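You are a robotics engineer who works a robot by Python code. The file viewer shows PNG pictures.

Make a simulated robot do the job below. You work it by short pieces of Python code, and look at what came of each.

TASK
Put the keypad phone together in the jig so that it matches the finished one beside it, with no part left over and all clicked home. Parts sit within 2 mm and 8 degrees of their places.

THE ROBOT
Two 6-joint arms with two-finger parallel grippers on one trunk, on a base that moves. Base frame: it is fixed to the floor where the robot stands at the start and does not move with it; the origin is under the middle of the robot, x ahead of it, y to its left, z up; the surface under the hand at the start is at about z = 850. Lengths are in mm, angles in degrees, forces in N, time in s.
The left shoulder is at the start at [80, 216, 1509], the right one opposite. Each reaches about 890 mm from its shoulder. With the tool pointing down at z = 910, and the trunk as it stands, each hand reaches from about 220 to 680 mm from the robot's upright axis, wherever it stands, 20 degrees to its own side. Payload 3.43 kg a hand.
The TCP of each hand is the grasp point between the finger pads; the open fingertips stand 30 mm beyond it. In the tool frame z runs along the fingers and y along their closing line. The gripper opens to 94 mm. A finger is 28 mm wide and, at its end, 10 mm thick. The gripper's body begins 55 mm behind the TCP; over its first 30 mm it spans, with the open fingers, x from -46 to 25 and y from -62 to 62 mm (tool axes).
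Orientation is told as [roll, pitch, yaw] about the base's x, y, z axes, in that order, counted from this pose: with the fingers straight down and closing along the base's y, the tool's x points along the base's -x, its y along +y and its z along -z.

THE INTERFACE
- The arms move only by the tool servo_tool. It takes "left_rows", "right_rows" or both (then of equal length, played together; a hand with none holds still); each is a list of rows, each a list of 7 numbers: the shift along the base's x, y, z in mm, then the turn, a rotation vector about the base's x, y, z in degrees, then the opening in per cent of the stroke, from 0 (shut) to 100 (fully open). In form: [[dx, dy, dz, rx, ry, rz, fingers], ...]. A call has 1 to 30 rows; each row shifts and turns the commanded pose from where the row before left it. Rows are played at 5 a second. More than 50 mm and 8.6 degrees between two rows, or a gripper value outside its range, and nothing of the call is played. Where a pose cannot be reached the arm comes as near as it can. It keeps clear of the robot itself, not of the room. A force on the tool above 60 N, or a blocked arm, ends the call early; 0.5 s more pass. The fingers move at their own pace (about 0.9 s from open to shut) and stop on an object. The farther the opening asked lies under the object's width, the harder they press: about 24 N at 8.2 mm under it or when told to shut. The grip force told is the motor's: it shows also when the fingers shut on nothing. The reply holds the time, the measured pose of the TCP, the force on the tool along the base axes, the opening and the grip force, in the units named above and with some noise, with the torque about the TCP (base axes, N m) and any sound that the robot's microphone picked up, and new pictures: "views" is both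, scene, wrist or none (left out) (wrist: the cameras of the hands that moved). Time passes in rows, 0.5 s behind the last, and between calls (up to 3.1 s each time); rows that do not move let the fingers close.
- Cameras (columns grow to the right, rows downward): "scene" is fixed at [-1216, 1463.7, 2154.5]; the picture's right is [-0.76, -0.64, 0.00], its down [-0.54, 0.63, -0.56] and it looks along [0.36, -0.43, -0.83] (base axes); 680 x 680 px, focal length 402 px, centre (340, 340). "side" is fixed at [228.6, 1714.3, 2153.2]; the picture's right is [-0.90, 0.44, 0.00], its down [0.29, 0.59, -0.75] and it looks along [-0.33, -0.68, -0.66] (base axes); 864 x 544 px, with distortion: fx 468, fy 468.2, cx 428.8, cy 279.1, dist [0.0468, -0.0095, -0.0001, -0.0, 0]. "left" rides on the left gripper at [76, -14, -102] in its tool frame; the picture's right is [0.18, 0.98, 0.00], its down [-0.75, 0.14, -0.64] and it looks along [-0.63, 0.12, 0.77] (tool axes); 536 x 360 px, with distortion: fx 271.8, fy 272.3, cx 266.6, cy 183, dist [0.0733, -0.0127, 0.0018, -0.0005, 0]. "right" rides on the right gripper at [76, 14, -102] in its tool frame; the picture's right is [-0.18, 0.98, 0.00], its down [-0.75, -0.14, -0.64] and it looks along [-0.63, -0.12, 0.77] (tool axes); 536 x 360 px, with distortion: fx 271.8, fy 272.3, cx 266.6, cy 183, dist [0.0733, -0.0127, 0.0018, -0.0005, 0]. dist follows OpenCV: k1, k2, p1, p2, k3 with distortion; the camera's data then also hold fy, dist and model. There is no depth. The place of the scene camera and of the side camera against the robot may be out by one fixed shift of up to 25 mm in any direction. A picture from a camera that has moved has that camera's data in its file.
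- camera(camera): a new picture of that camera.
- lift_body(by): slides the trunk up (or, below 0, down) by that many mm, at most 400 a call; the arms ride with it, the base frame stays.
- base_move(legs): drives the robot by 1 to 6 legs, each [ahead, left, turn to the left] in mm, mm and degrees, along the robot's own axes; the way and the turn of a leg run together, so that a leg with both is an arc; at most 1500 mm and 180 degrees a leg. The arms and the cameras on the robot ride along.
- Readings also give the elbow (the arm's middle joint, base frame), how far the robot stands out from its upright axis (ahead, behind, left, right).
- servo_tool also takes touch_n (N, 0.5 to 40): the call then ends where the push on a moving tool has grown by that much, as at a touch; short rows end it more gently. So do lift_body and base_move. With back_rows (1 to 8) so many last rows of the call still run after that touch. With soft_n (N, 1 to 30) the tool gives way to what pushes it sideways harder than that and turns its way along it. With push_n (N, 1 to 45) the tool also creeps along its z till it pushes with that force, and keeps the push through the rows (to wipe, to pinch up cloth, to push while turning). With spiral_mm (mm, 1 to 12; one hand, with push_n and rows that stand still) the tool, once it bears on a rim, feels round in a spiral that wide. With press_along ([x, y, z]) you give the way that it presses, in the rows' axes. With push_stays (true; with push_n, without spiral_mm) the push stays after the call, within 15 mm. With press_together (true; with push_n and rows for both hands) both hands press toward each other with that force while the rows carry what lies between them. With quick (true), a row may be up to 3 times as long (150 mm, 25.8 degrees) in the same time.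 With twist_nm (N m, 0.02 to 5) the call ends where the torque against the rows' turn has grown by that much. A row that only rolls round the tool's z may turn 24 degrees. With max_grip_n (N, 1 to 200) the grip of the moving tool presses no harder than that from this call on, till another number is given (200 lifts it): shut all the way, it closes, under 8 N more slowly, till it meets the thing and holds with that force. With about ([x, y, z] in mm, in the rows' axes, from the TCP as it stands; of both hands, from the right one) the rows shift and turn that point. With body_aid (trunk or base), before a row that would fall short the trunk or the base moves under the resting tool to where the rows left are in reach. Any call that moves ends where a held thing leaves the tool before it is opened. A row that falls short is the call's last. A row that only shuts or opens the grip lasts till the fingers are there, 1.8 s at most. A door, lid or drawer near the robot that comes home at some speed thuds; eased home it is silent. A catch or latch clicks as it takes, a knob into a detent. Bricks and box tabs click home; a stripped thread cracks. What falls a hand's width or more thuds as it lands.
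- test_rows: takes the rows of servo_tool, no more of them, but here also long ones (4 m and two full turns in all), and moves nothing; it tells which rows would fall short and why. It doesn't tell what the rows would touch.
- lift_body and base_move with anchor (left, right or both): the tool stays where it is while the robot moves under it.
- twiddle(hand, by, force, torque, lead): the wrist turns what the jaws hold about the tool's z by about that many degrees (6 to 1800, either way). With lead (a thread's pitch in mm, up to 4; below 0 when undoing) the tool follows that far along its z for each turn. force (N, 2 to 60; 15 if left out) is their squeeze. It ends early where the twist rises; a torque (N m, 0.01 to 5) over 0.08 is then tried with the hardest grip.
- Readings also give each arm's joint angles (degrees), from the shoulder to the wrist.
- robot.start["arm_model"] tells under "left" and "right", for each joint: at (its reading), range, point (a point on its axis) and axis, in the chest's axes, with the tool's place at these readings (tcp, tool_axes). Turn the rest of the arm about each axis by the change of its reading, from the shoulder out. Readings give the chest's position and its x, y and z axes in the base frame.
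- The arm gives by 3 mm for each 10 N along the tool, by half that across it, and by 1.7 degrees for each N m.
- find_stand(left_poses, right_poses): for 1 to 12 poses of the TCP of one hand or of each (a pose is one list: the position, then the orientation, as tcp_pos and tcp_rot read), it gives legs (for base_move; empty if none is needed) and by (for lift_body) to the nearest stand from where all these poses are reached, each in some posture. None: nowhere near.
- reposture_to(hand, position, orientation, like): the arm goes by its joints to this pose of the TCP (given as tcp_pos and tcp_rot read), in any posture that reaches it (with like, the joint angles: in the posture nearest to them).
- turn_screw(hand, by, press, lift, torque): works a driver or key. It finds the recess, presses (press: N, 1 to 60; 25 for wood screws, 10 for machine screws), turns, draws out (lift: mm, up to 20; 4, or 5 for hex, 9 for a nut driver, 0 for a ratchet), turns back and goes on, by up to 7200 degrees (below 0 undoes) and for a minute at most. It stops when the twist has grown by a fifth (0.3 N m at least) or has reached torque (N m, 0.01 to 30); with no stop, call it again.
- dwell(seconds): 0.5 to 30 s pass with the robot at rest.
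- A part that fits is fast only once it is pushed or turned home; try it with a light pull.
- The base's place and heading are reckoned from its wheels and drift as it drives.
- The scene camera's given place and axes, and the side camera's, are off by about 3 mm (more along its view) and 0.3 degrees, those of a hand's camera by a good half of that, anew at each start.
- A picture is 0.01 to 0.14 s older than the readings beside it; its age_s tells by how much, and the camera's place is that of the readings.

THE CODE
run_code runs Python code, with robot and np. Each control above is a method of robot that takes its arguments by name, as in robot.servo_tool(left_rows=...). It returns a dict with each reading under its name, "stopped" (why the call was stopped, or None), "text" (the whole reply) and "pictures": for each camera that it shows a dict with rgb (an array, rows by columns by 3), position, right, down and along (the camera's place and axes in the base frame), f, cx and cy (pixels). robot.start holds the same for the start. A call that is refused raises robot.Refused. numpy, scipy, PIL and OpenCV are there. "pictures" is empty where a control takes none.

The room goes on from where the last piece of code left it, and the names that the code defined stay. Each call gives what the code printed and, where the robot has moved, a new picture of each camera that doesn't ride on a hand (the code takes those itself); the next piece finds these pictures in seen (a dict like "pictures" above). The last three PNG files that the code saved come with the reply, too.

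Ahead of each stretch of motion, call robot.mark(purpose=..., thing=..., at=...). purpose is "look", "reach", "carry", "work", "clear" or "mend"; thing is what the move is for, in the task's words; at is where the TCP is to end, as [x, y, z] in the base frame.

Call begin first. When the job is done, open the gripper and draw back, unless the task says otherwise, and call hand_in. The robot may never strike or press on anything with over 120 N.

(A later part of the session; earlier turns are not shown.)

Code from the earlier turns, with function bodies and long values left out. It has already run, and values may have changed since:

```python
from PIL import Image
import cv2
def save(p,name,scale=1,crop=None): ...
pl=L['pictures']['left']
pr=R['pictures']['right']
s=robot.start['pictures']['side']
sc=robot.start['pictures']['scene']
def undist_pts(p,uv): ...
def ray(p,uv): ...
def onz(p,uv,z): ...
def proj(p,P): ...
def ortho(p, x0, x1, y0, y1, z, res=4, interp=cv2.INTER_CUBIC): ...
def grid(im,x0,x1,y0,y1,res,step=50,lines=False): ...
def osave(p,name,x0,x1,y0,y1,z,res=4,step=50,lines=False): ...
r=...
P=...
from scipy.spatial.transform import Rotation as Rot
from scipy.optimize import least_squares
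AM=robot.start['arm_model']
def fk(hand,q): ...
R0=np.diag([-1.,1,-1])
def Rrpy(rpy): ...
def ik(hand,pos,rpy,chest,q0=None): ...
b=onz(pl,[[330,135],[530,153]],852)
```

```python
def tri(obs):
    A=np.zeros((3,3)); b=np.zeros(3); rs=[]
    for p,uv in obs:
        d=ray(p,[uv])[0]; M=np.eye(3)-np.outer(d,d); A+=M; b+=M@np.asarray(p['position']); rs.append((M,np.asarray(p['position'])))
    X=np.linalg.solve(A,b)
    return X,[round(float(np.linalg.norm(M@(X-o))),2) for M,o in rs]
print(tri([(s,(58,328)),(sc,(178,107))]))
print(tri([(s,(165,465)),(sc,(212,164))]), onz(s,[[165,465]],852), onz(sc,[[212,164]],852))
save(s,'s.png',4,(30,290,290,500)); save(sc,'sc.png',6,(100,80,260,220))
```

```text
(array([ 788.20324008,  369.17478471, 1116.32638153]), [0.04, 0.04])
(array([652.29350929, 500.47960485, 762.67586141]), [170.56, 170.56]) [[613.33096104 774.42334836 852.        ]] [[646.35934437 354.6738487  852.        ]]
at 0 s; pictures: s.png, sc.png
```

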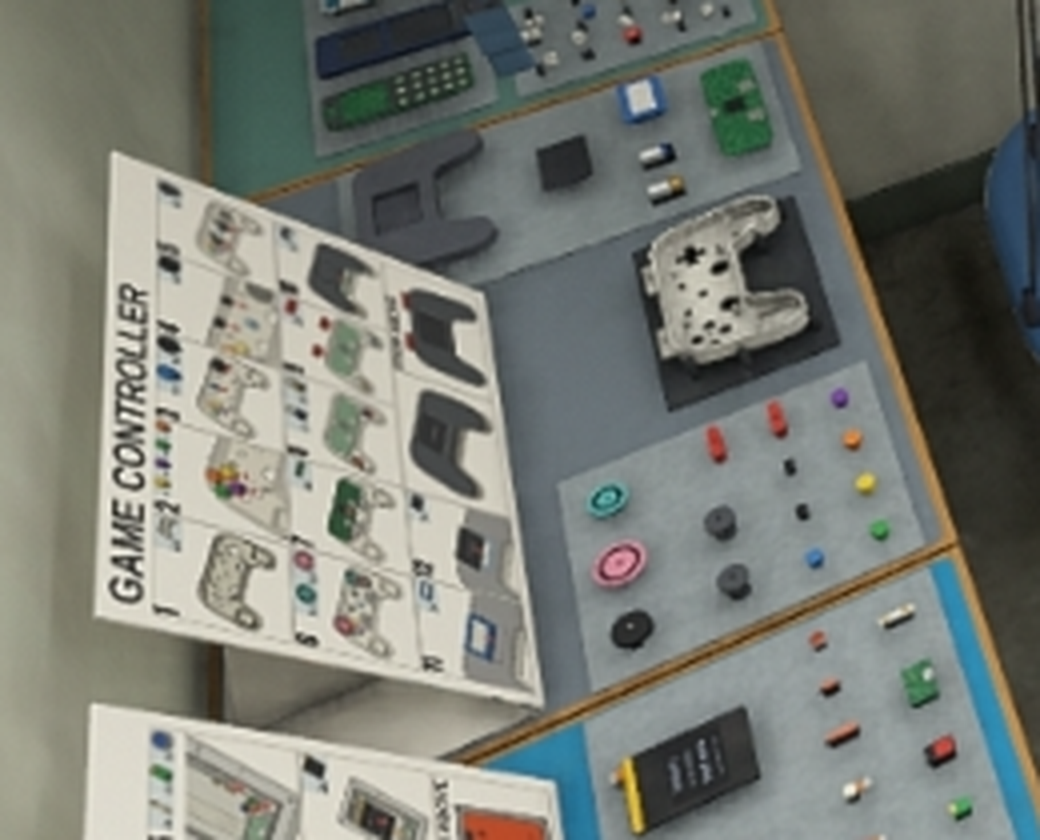

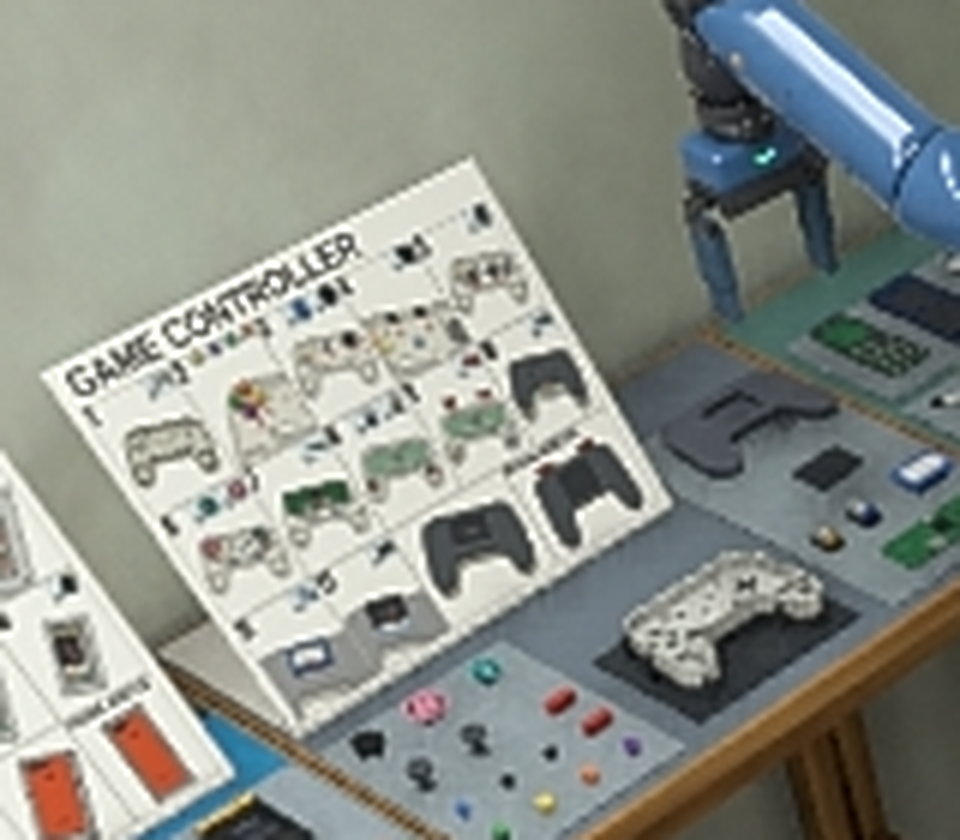

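```python
robot.mark(purpose='reach',thing='keypad phone parts (stand within reach)',at=[716,-233,993])
r=robot.base_move(legs=[[110,0,0]]); print(r['text'])
r=robot.lift_body(by=-80); print(r['text'])
def snap(cam='right',n=6):
    ps=[robot.camera(camera=cam)['pictures'][cam] for i in range(n)]
    p=dict(ps[-1]); p['rgb']=np.clip(np.mean([q['rgb'].astype(float) for q in ps],0)+.5,0,255).astype(np.uint8)
    for k in ['position','right','down','along']: p[k]=np.mean([q[k] for q in ps],0)
    p['spread']=np.std([q['position'] for q in ps],0)
    return p
p1=snap(); print(p1['position'],p1['spread']); save(p1,'r.png',2)
```

```text
t: 1.6
left_tcp_pos: [660.3, 278.0, 1071.1]
left_tcp_rot: [0.1, 0.2, -0.1]
left_force: [-0.5, 0.7, 0.1]
left_wrist_torque: [0.02, 0.03, 0.01]
left_gripper_width: 94.0
left_finger_force: 0.2
left_joint angles: [7.7, 21.4, 0.0, 92.2, 0.0, -113.7, -7.7]
left_elbow: [353.2, 237.2, 1183.7]
right_tcp_pos: [716.6, -234.1, 1070.8]
right_tcp_rot: [-0.1, 0.3, -0.1]
right_force: [0.4, -0.1, -0.1]
right_wrist_torque: [-0.01, 0.03, -0.02]
right_gripper_width: 93.8
right_finger_force: 0.0
right_joint angles: [1.9, 29.8, 0.0, 78.6, 0.0, -108.5, -1.8]
right_elbow: [400.5, -223.8, 1212.3]
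trunk travel left (down, up): [-840.0, 0.0]
robot x, y, heading: [111.6, -3.2, -0.4]
stands out: [655.0, 374.0, 341.0, 304.0]
chest position: [113.0, -1.7, 1507.6]
chest axes: [[1.0, -0.0009, -0.0033], [0.0009, 1.0, 0.0], [0.0033, 0.0, 1.0]]
t: 3.1
left_tcp_pos: [656.7, 278.0, 992.0]
left_tcp_rot: [0.1, -0.1, 0.0]
left_force: [-0.3, -0.1, 0.0]
left_wrist_torque: [0.01, 0.04, -0.01]
left_gripper_width: 94.0
left_finger_force: 0.1
left_joint angles: [7.7, 21.5, 0.0, 92.2, 0.0, -113.7, -7.7]
left_elbow: [354.4, 239.3, 1105.0]
right_tcp_pos: [713.2, -233.9, 992.7]
right_tcp_rot: [0.0, 0.1, -0.1]
right_force: [-0.5, -0.3, -0.7]
right_wrist_torque: [-0.03, -0.04, 0.0]
right_gripper_width: 93.8
right_finger_force: 0.1
right_joint angles: [1.9, 29.8, 0.0, 78.7, 0.0, -108.5, -1.9]
right_elbow: [401.5, -223.0, 1132.8]
trunk travel left (down, up): [-760.0, 80.0]
robot x, y, heading: [111.1, -3.2, -0.4]
stands out: [651.0, 374.0, 341.0, 304.0]
chest position: [107.2, -0.6, 1426.4]
chest axes: [[1.0, -0.0009, -0.0003], [0.0009, 1.0, 0.0], [0.0003, 0.0, 1.0]]
[ 636.7 -219.2 1095.4] [1.13686838e-13 2.84217094e-14 2.27373675e-13]
at 3 s; pictures: scene, side, r.png
```

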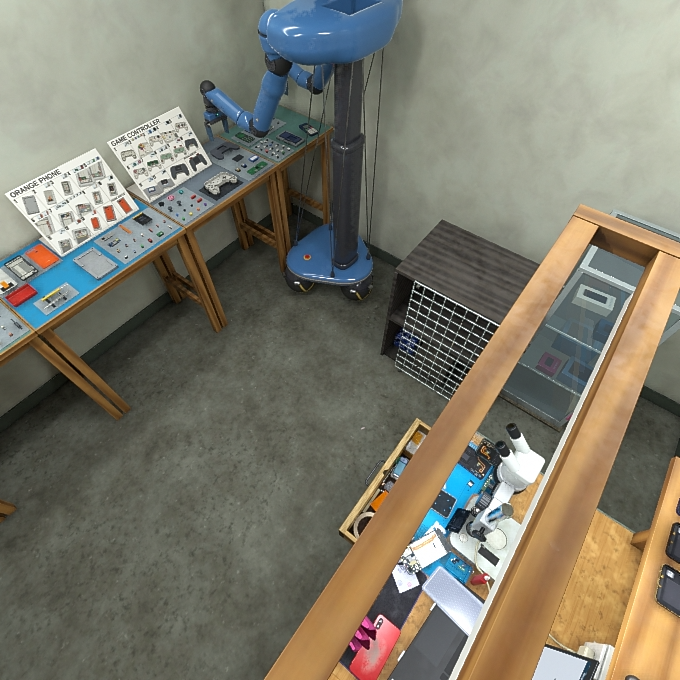

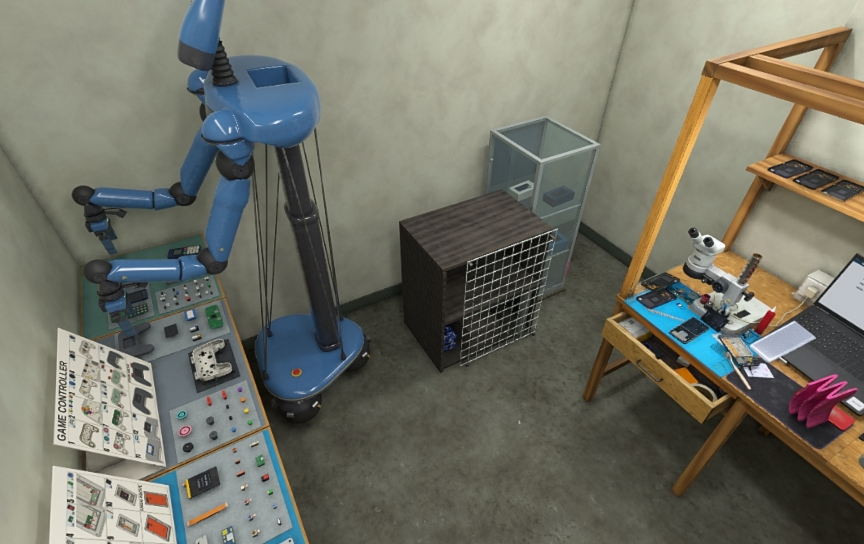

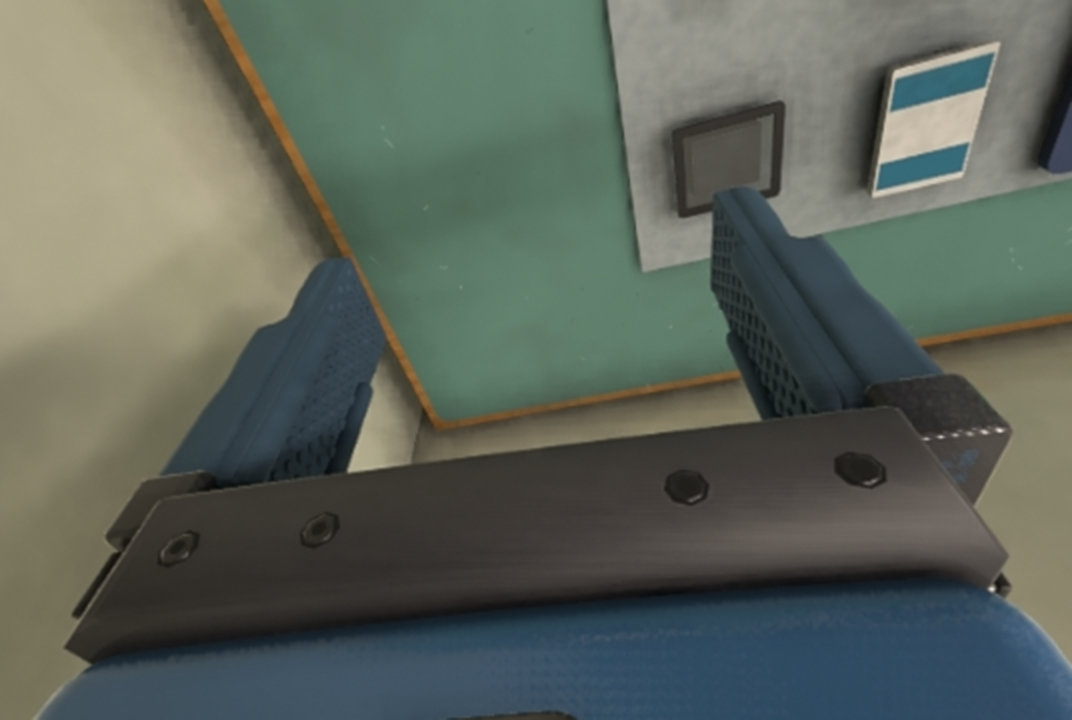

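```python
import pickle,time
def camR(p):
    M=np.stack([p['right'],p['down'],p['along']],1); u,_,vt=np.linalg.svd(M); return u@vt
Rtc=R0.T@camR(pr); ttc=np.array([76.,14,-102])   # camera in tool frame (as told)
def toolpose(p):
    Rw=camR(p)@Rtc.T; return np.asarray(p['position'])-Rw@ttc, Rw
def rpy_of(Rw): return Rot.from_matrix(Rw@R0.T).as_euler('xyz',degrees=True)
LOG={'start':pr,'p1':p1}
def look(name=None,n=6):
    p=snap('right',n); t,Rw=toolpose(p); p['tcp']=t; p['R']=Rw; p['open']=S['open']
    if name: LOG[name]=p
    print('tool',np.round(t,2),np.round(rpy_of(Rw),2),' cmd',np.round(S['pos'],2),np.round(S['rpy'],2))
    return p
t_,R_=toolpose(p1)
S={'pos':t_.copy(),'rpy':rpy_of(R_),'open':100.}
print(S)
def plan(wps,v=45.,w=7.5):
    """wps: list of (pos,rpy,open); one eased, flowing path through them"""
    P=[S['pos']]+[np.array(a[0],float) for a in wps]
    Q=[S['rpy']]+[np.array(a[1],float) for a in wps]
    O=[S['open']]+[float(a[2]) for a in wps]
    d=[max(np.linalg.norm(P[i+1]-P[i])/v,np.degrees(Rot.from_matrix(Rrpy(Q[i+1])@Rrpy(Q[i]).T).magnitude())/w,1e-3) for i in range(len(wps))]
    c=np.r_[0,np.cumsum(d)]
    n=max(2,int(np.ceil(c[-1]+1.5)))
    if n>=5: sp=np.r_[.4,.85,np.ones(n-4),.7,.3]
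    elif n==4: sp=np.array([.6,1,1,.5])
    elif n==3: sp=np.array([.8,1,.6])
    else: sp=np.ones(n)
    while c[-1]/sp.sum()>1.02: sp=np.insert(sp,len(sp)//2,1.)
    u=np.cumsum(sp)/sp.sum()*c[-1]
    P=np.array(P);Q=np.array(Q)
    return [(np.array([np.interp(x,c,P[:,k]) for k in range(3)]),np.array([np.interp(x,c,Q[:,k]) for k in range(3)]),float(np.interp(x,c,O))) for x in u]
def torows(poses):
    rows=[];p=S['pos'];q=S['rpy']
    for a,b,o in poses:
        rv=Rot.from_matrix(Rrpy(b)@Rrpy(q).T).as_rotvec(degrees=True)
        rows.append([*map(float,np.array(a)-p),*map(float,rv),float(np.clip(o,0,100))]); p=np.array(a,float);q=np.array(b,float)
    return rows
def brief(r):
    print('t',r['t'],'stop:',r['stopped'],'| pos',r['right_tcp_pos'],'F',r['right_force'],'T',r['right_wrist_torque'],'w',r['right_gripper_width'],'gf',r['right_finger_force'],'q6',r['right_joint angles'][5],'trunk',r['trunk travel left (down, up)'][1])
    ex=[l for l in r['text'].split('\n') if not l.startswith(('t:','left_','right_','trunk travel','robot x','stands out','chest '))]
    if ex: print('   >>',' | '.join(ex))
def play(poses,**kw):
    rows=torows(poses); r=None
    for i in range(0,len(rows),30):
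        r=robot.servo_tool(right_rows=rows[i:i+30],views='none',**kw); brief(r)
        if r['stopped']: break
    S['pos']=np.array(poses[-1][0],float); S['rpy']=np.array(poses[-1][1],float); S['open']=poses[-1][2]
    if r['stopped'] or 'push_n' in kw or 'soft_n' in kw:
        t,Rw=toolpose(snap('right',1)); S['pos']=t; print('   cmd resynced to',np.round(t,2))
    return r
def go(*wps,v=45.,**kw): return play(plan(list(wps),v),**kw)
robot.mark(purpose='look',thing='finished phone',at=[465,-214,930])
go(([465,-214,930],[0,0,0],100))
p=look('fin'); save(p,'r.png',2); osave(p,'o1.png',380,580,-300,-130,870,5,10)
```

```text
{'pos': array([ 712.72004727, -233.15979292,  993.40942889]), 'rpy': array([-0.00299191, -0.00655662,  0.03432007]), 'open': 100.0}
t 5.2 stop: None | pos [466.5, -214.3, 929.1] F [0.8, -0.2, -0.5] T [-0.01, -0.01, 0.0] w 93.8 gf 0.1 q6 -109.2 trunk 80.0
   >> right joints allow a turn about the tool's z of: [170.0, -170.0]
tool [ 466.36 -214.15  930.09] [-0.07 -0.2  -0.02]  cmd [ 465. -214.  930.] [0. 0. 0.]
at 5 s; pictures: scene, side, r.png, o1.png
```

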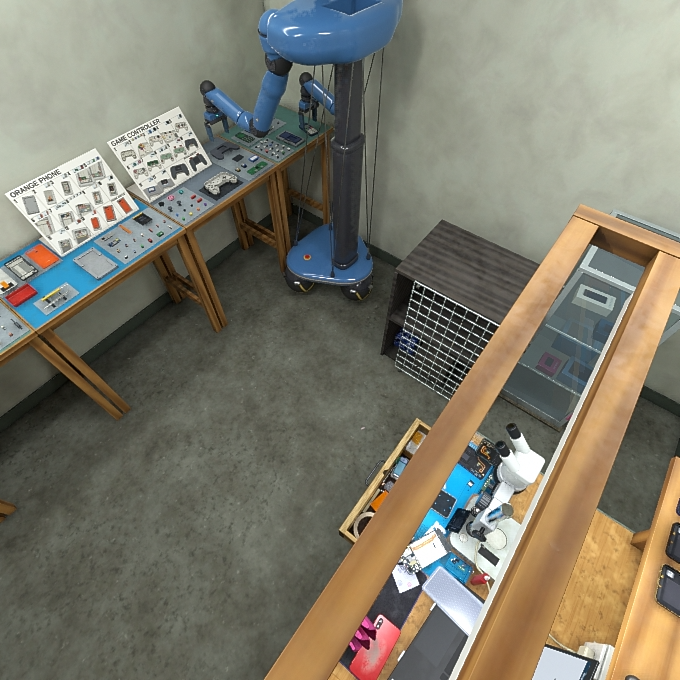

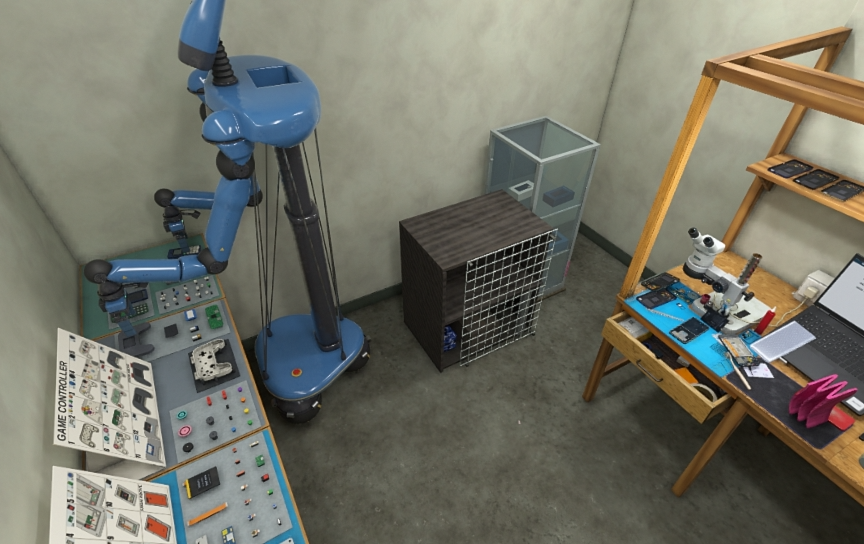

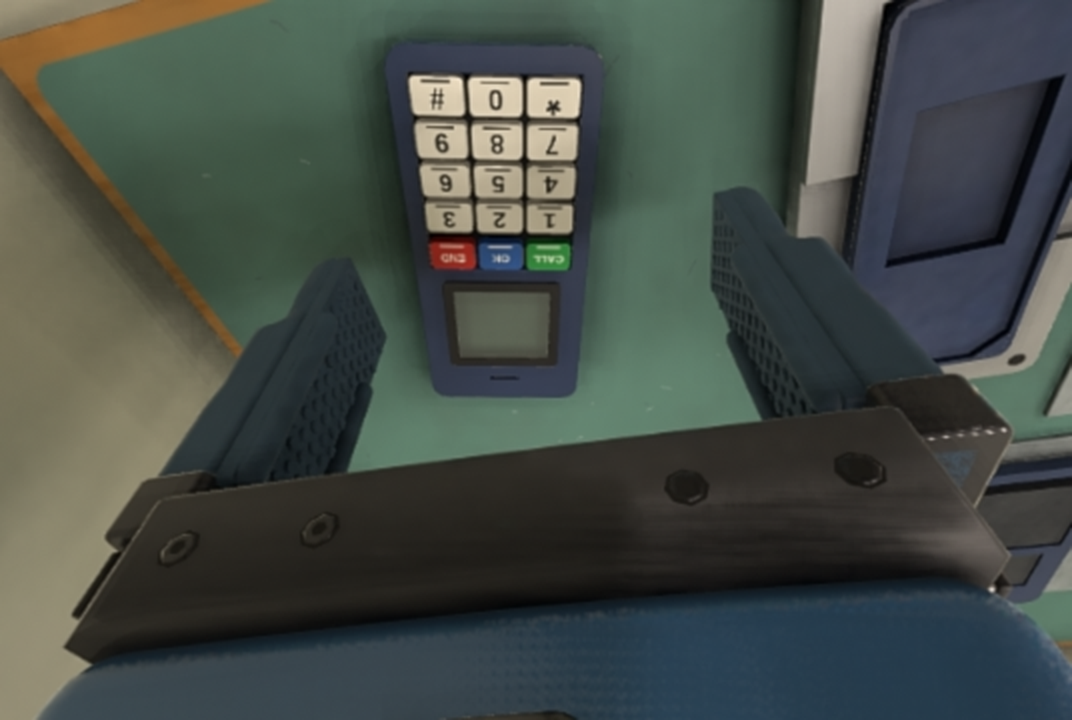

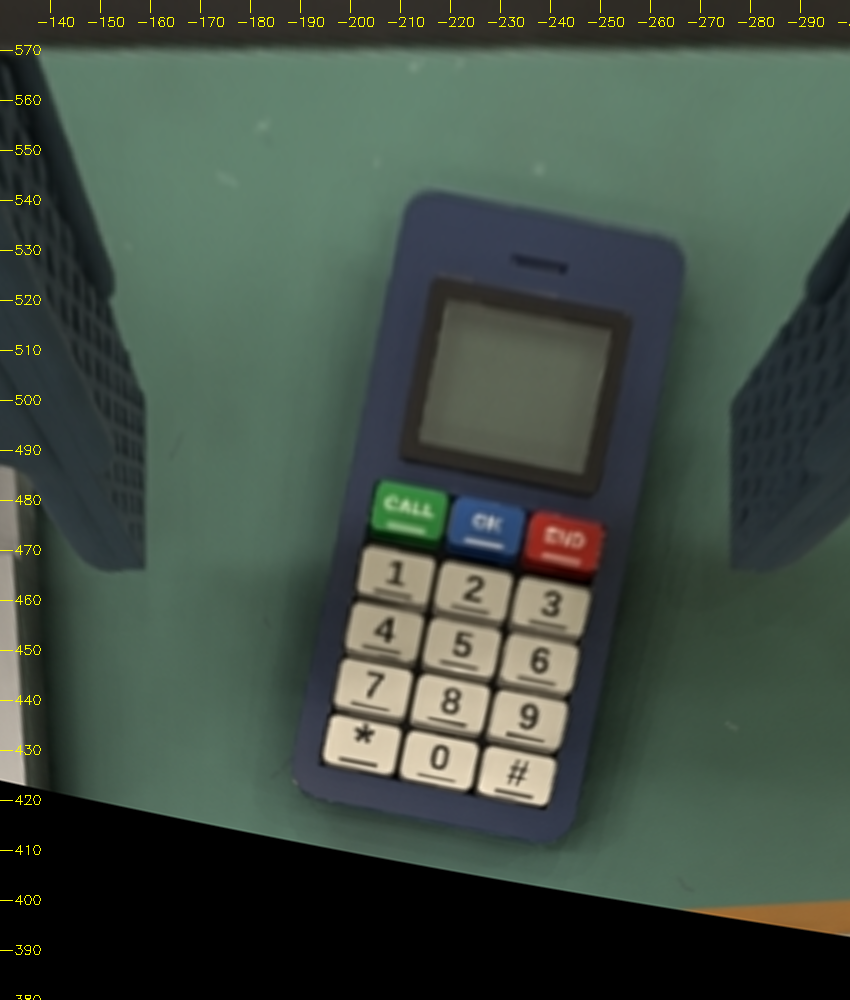

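```python
robot.mark(purpose='look',thing='jig with the back shell',at=[470,-88,932])
go(([470,-88,932],[0,0,0],100))
p=look('jig0'); save(p,'r.png',2); osave(p,'o1.png',390,600,-160,-20,868,5,10)
```

```text
t 6.7 stop: None | pos [470.8, -89.0, 930.0] F [-0.9, -0.5, -0.1] T [-0.01, 0.01, -0.02] w 93.8 gf 0.0 q6 -109.7 trunk 80.0
   >> right joints allow a turn about the tool's z of: [140.0, -190.0]
tool [470.12 -89.03 930.31] [-0.13 -0.06  0.08]  cmd [470. -88. 932.] [0. 0. 0.]
at 7 s; pictures: scene, side, r.png, o1.png
```

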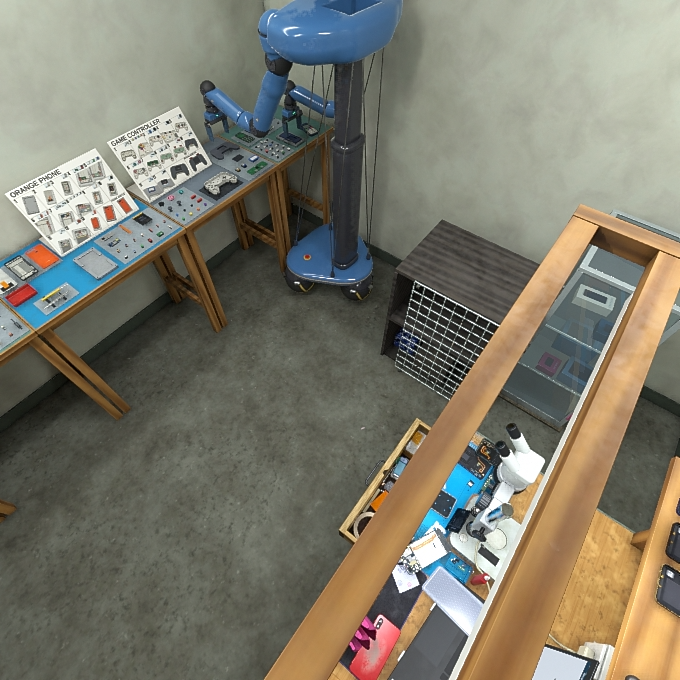

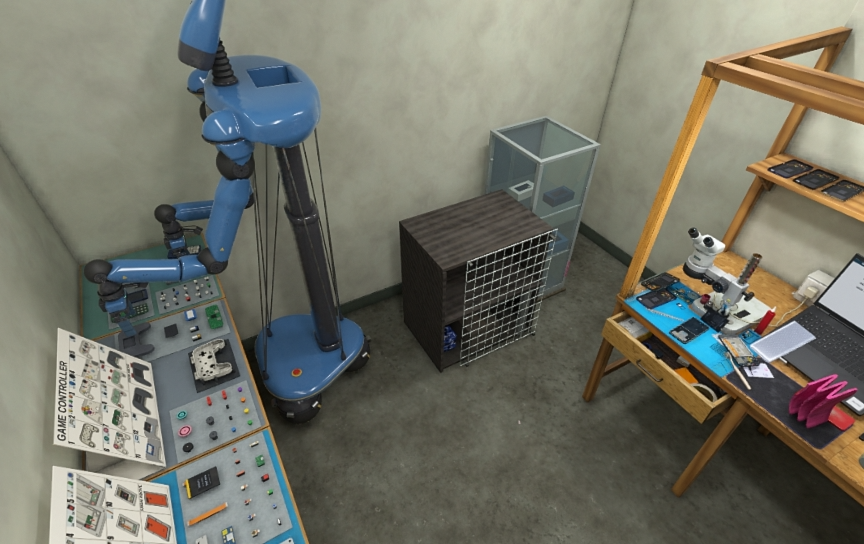

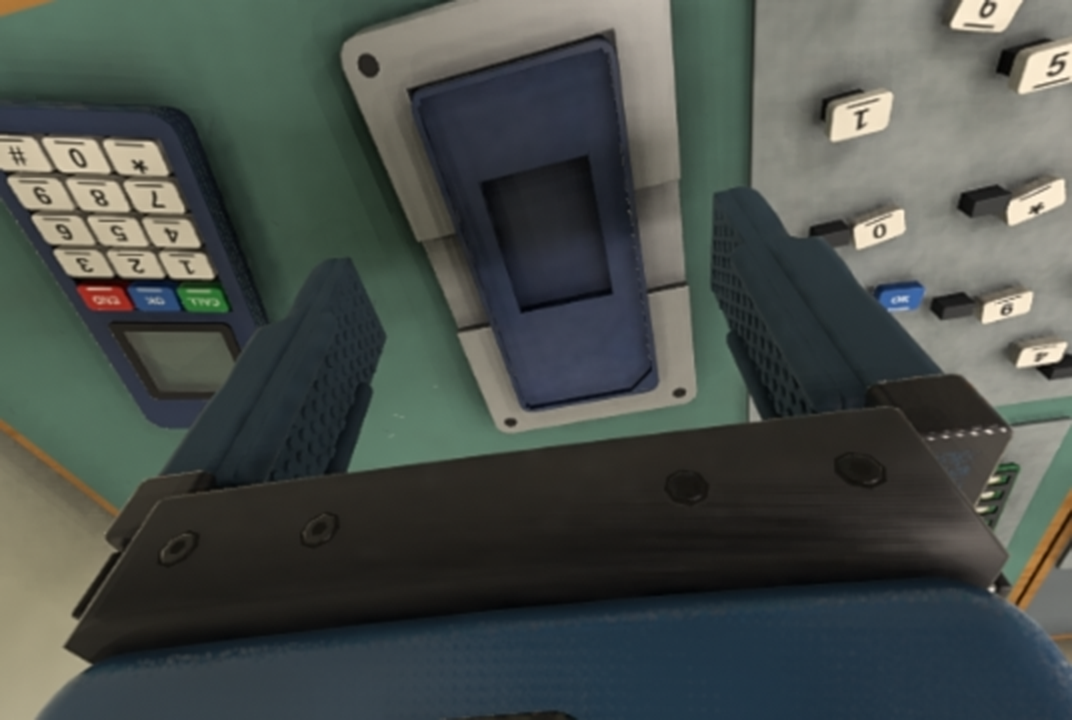

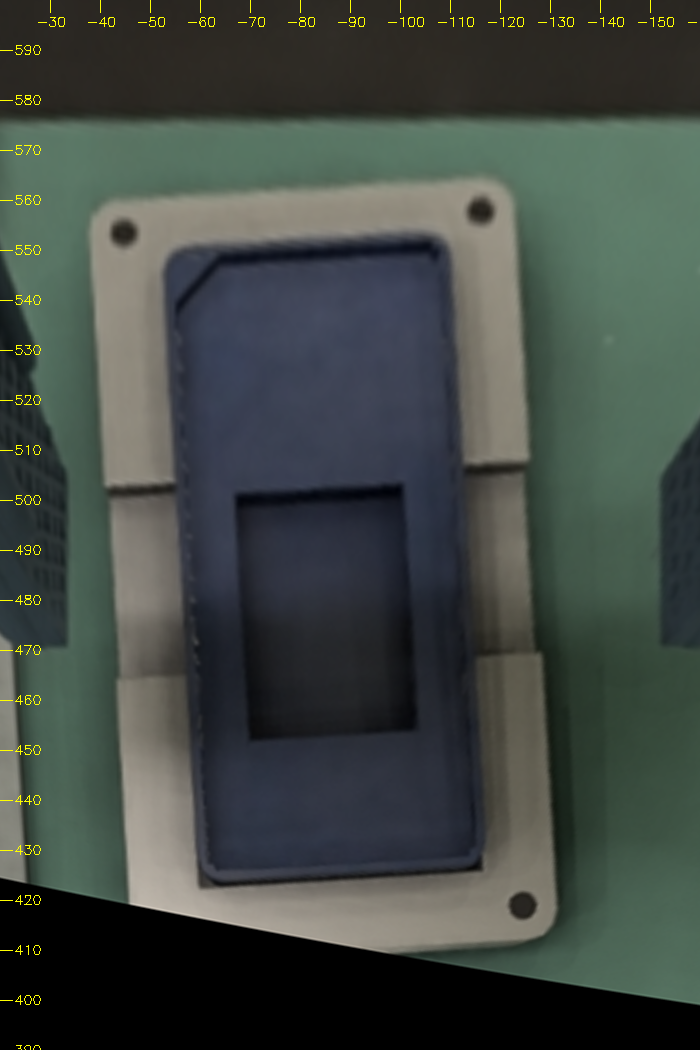

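```python
pl1=snap('left'); save(pl1,'l.png',2)
def enh(im,g=0.6,gain=1.3):
    return np.clip(255*gain*(im/255.)**g*0.8,0,255).astype(np.uint8)
p=LOG['jig0']
save(enh(p['rgb']),'a.png',5,(160,0,360,225))
save(enh(LOG['fin']['rgb']),'b.png',5,(380,0,536,225))
```

```text
at 7 s; pictures: l.png, a.png, b.png
```

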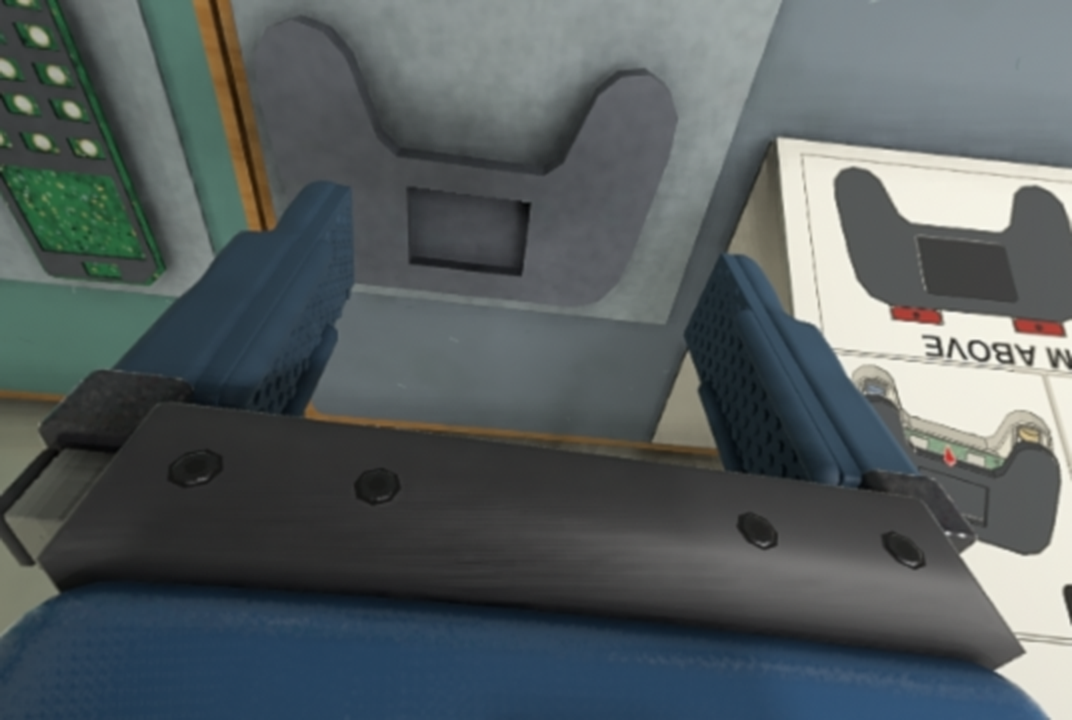

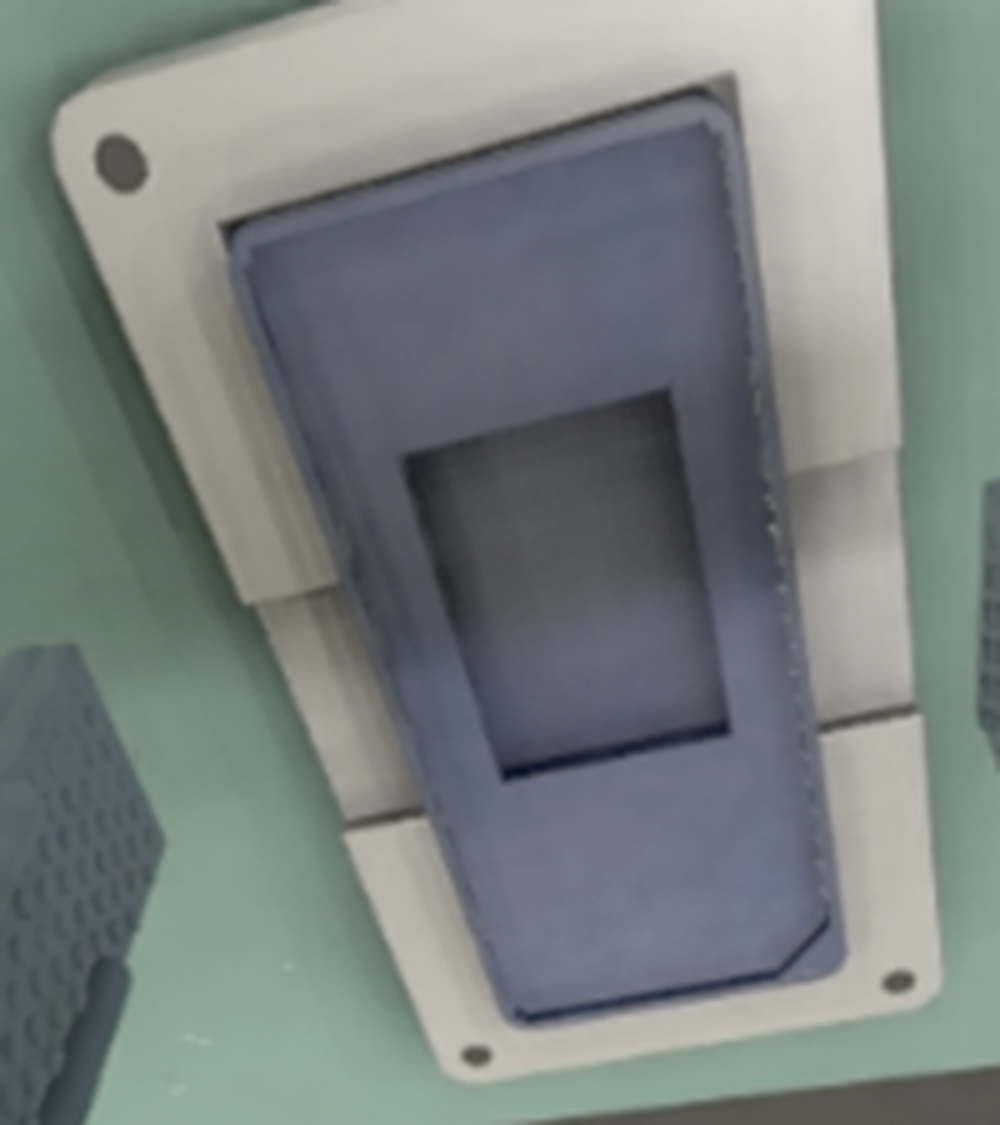

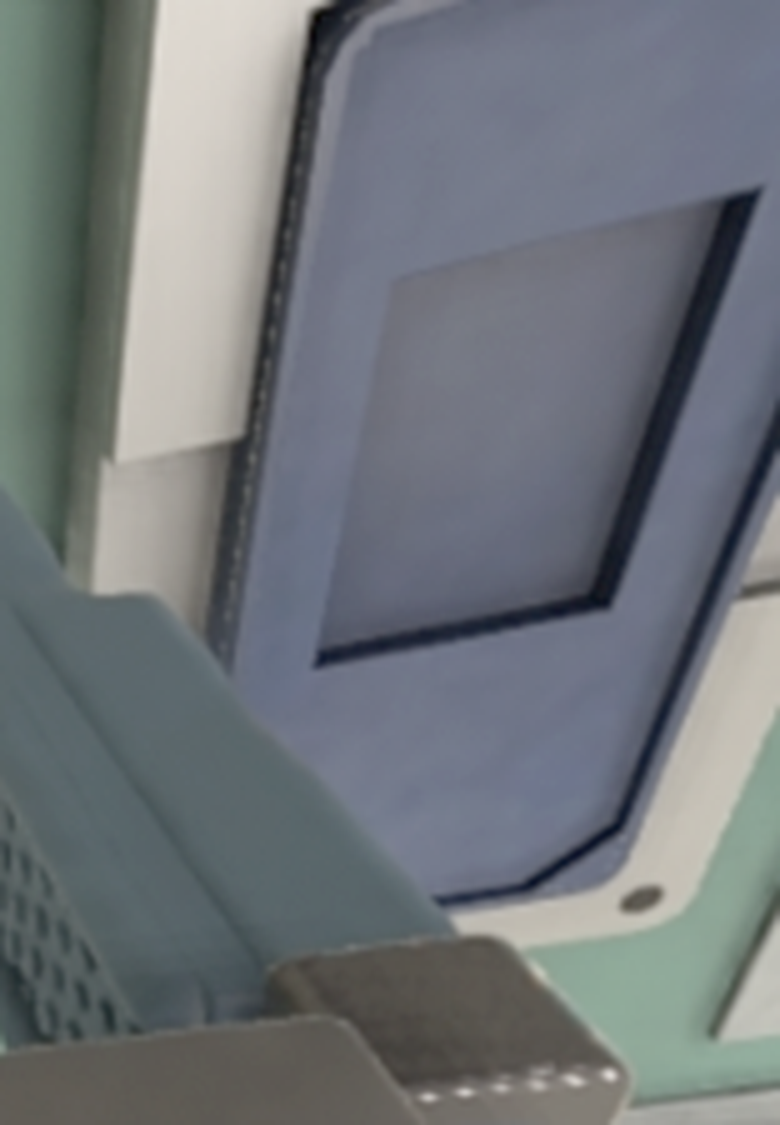

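```python
def toolcam(p=None):
    q=dict(pr if p is None else p); q['position']=ttc.copy(); q['right']=Rtc[:,0]; q['down']=Rtc[:,1]; q['along']=Rtc[:,2]; return q
tc=toolcam()
def ony(p,uv,y):
    d=ray(p,uv); o=np.asarray(p['position'],float); return o+d*((y-o[1])/d[:,1:2])
def zoom(p,cx,cy,w=40,h=None,k=12,pts=None,e=True,lines=None):
    h=h or w
    im=p['rgb'] if isinstance(p,dict) else p
    if e: im=enh(im)
    x0=int(round(cx-w/2)); y0=int(round(cy-h/2))
    M=np.array([[1/k,0,x0+0.5/k-0.5],[0,1/k,y0+0.5/k-0.5]])
    o=cv2.warpAffine(im,M,(int(w*k),int(h*k)),flags=cv2.INTER_CUBIC|cv2.WARP_INVERSE_MAP)
    f=lambda u,v:((u-x0+.5)*k-.5,(v-y0+.5)*k-.5)
    for u in range(-(-x0//10)*10,x0+w,10):
        c=int(f(u,0)[0]); cv2.line(o,(c,0),(c,8),(255,255,0),1); cv2.putText(o,str(u),(c-12,20),0,.4,(255,255,0),1)
    for v in range(-(-y0//10)*10,y0+h,10):
        c=int(f(0,v)[1]); cv2.line(o,(0,c),(8,c),(255,255,0),1); cv2.putText(o,str(v),(10,c+4),0,.4,(255,255,0),1)
    if pts is not None:
        for u,v in pts:
            a,b=f(u,v); cv2.drawMarker(o,(int(round(a)),int(round(b))),(255,0,0),cv2.MARKER_CROSS,9,1)
    if lines is not None:
        for L_ in lines:
            a=np.array([f(u,v) for u,v in L_]); cv2.polylines(o,[np.round(a*16).astype(np.int32)],False,(255,0,0),1,cv2.LINE_AA,4)
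    return o
def sv(name,*ims):
    h=max(i.shape[0] for i in ims)
    Image.fromarray(np.hstack([np.pad(i,((0,h-i.shape[0]),(0,6),(0,0))) for i in ims])).save(name)
avg=np.mean([LOG[k]['rgb'].astype(float) for k in ['p1','fin','jig0']],0).astype(np.uint8)
N=proj(tc,[[x,y,z] for y in(-46.9,46.9) for x in(-14,14) for z in (30,0)]+[[14,56.9,30],[14,-56.9,30]])
print(np.round(N,1))
sv('a.png',zoom(LOG['fin'],165,165,80,110,7,N),zoom(LOG['fin'],385,140,80,110,7,N))
```

```text
[[195.2 169.7]
 [183.4 204.6]
 [176.6 128.7]
 [159.9 161.1]
 [353.7 145. ]
 [369.2 178.6]
 [355.   97.2]
 [372.9 126.5]
 [376.2  93.2]
 [158.9 131.6]]
at 7 s; pictures: a.png
```

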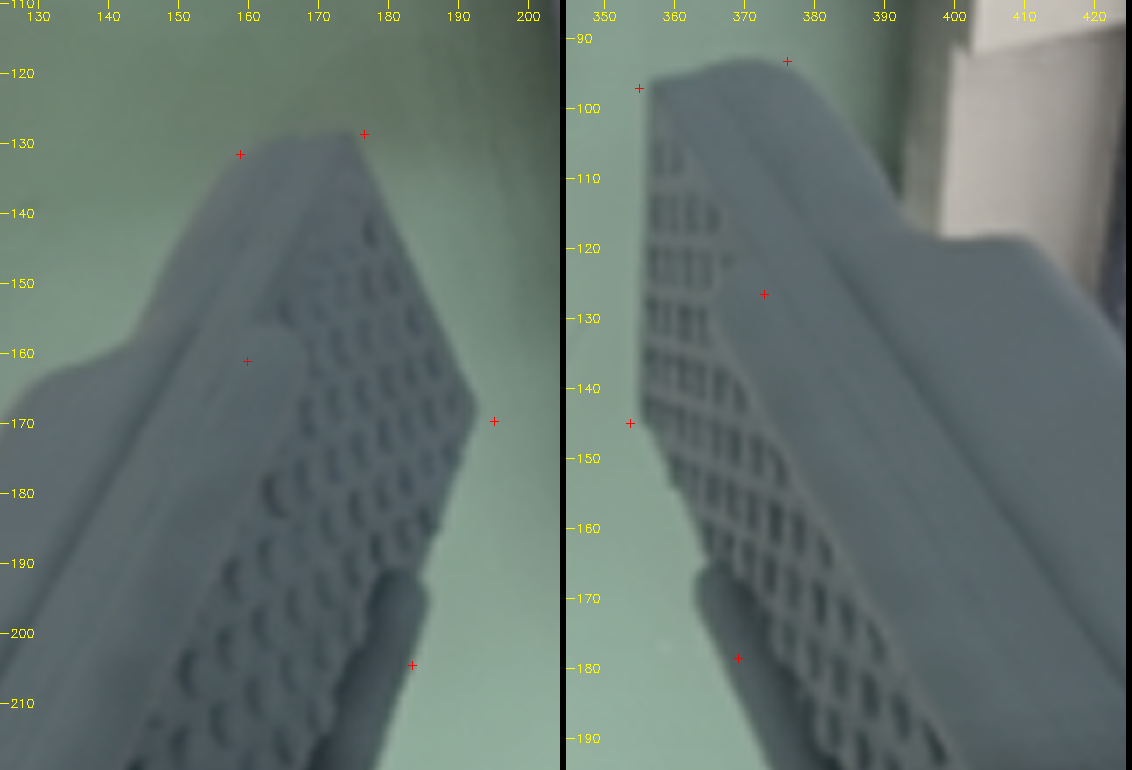

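```python
F=LOG['fin'];J=LOG['jig0']
def c5(x0,y0,u,v,k=5): return (x0+(u+.5)/k-.5,y0+(v+.5)/k-.5)
pairs={'well near L':((762,185),(670,388)),'well near R':((394,278),(402,456)),'well far L':((611,606),(731,734)),'well far R':((314,667),(502,781)),
'screw farL':((641,899),(898,981)),'jig notch nearR':((116,463),(243,604)),}
for k,(a,b) in pairs.items():
    X,e=tri([(F,c5(380,0,*a)),(J,c5(160,0,*b))]); print(k,np.round(X,1),e)
# finished phone keys
for k,(a,b) in {'0':((496,100),(79,159)),'8':((497,144),(97,197)),'5':((498,184),(115,231)),'2':((499,219),(133,265)),'OK':((501,258),(155,299)),'lens nearR':((443,283),(110,322))}.items():
    X,e=tri([(F,c5(0,0,*a,2)),(J,c5(0,0,*b,2))]); print(k,np.round(X,1),e)
# far parts: start + p1
for k,(a,b) in {'mat far R':((634,343),(643,271)),'lens nearR':((653,262),(672,132)),'lens farR':((657,313),(680,218)),'table corner':((485,447),(438,431))}.items():
    X,e=tri([(pr,c5(0,0,*a,2)),(p1,c5(0,0,*b,2))]); print(k,np.round(X,1),e)
osave(J,'o1.png',410,620,-40,110,860,5,10)
osave(pl1,'o2.png',630,800,30,130,860,6,10)
```

```text
well near L [453.5 -69.8 865.4] [0.56, 0.56]
well near R [ 455.7 -103.6  864.9] [0.41, 0.41]
well far L [503.5 -67.  865.1] [0.5, 0.5]
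well far R [ 505.5 -101.   865.1] [0.59, 0.59]
screw farL [559.5 -43.7 862.4] [0.68, 0.68]
jig notch nearR [ 471.7 -129.8  863.9] [0.42, 0.42]
0 [ 429.6 -218.5  864.1] [0.43, 0.43]
8 [ 440.7 -220.8  865. ] [0.64, 0.64]
5 [ 452.  -223.2  865.1] [0.96, 0.96]
2 [ 463.5 -225.5  865.2] [0.58, 0.58]
OK [ 477.8 -228.2  863.9] [0.78, 0.78]
lens nearR [ 484.7 -251.2  862.5] [0.65, 0.65]
mat far R [ 782.6 -191.8  855.1] [0.81, 0.81]
lens nearR [ 720.8 -175.   849.7] [0.2, 0.2]
lens farR [ 754.3 -174.9  861.7] [0.96, 0.96]
table corner [ 897.9 -336.1  831.9] [0.2, 0.2]
at 7 s; pictures: o1.png, o2.png
```

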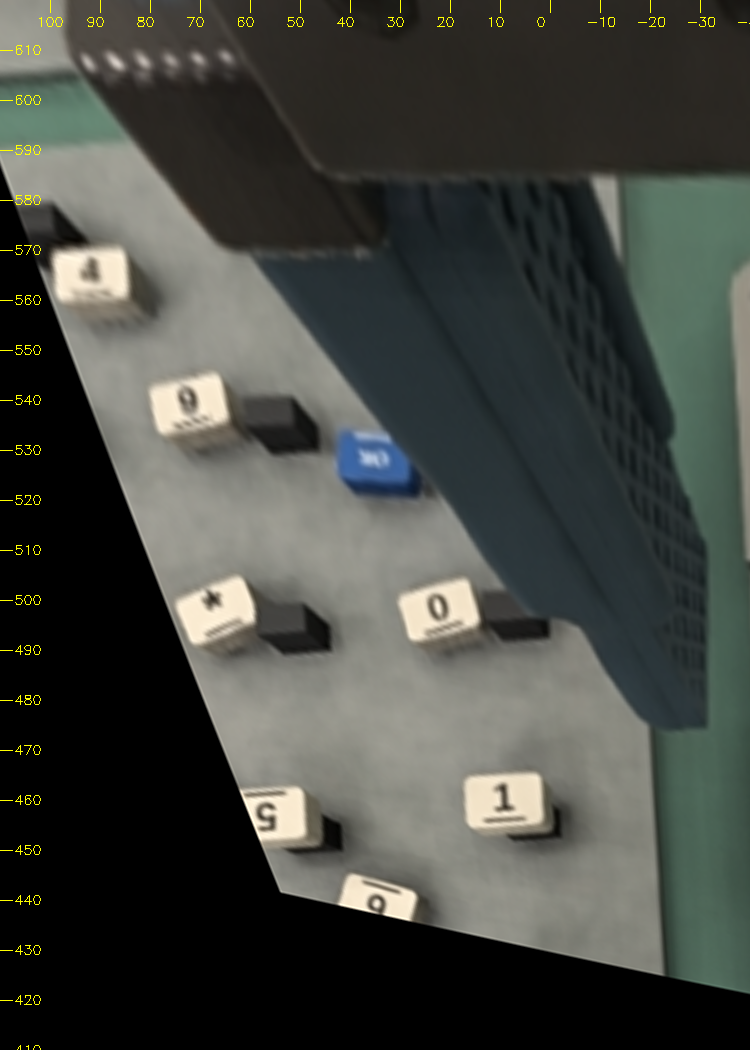

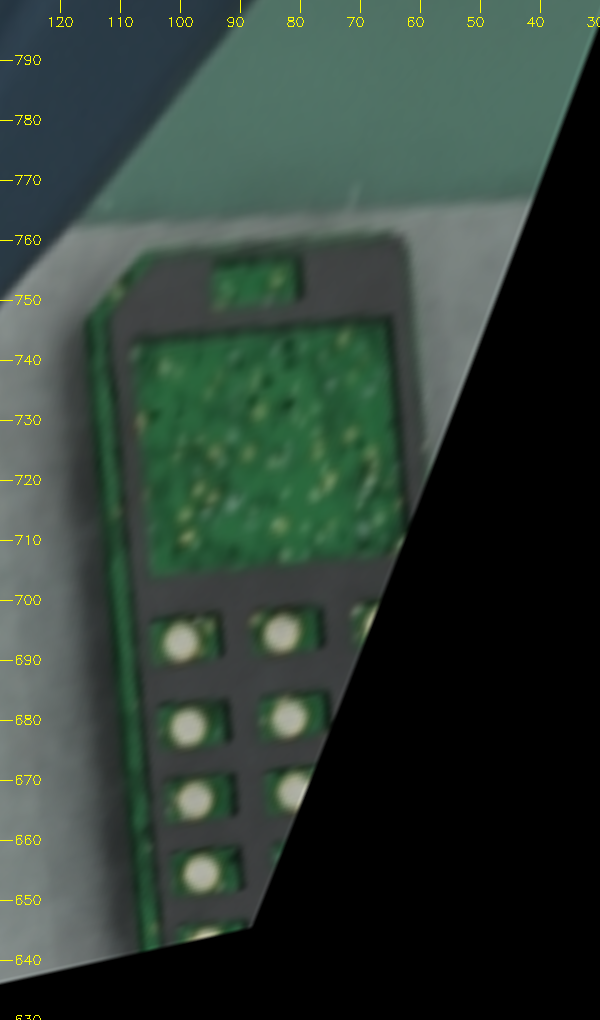

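```python
p=look('jig1')
print(p['age_s'],J['tcp'],p['tcp'])
g=lambda q:cv2.cvtColor(q['rgb'],cv2.COLOR_RGB2GRAY).astype(np.float32)
print(cv2.phaseCorrelate(g(J)[0:200,195:345],g(p)[0:200,195:345]))
a=robot.camera(camera='right'); b=robot.camera(camera='right')
print(a.keys()); print(np.std(a['pictures']['right']['rgb'].astype(float)-b['pictures']['right']['rgb']), a['pictures']['right']['age_s'],b['pictures']['right']['age_s'])
```

```text
tool [470.12 -89.03 930.31] [-0.13 -0.06  0.08]  cmd [470. -88. 932.] [0. 0. 0.]
0.028 [470.11983017 -89.02931345 930.30724287] [470.11983017 -89.02931345 930.30724287]
((-0.01308115494167339, -0.016595326347541572), 0.9965331270853678)
dict_keys(['stopped', 'text', 'taken', 'pictures'])
1.635342743308733 0.028 0.028
at 7 s; pictures: none, as the robot has not moved
```

```python
robot.mark(purpose='reach',thing='battery',at=[738,-78,885])
go(([690,-98,935],[0,0,0],100))
p=look('far0'); save(p,'r.png',2); osave(p,'o1.png',620,800,-200,40,858,5,10)
```

```text
t 8.5 stop: None | pos [691.1, -99.3, 935.4] F [-0.5, -0.1, 0.0] T [0.02, -0.01, -0.04] w 93.8 gf 0.0 q6 -99.9 trunk 80.0
   >> right joints allow a turn about the tool's z of: [150.0, -180.0]
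tool [692.15 -99.71 937.23] [-0.04 -0.09 -0.03]  cmd [690. -98. 935.] [0. 0. 0.]
at 8 s; pictures: scene, side, r.png, o1.png
```

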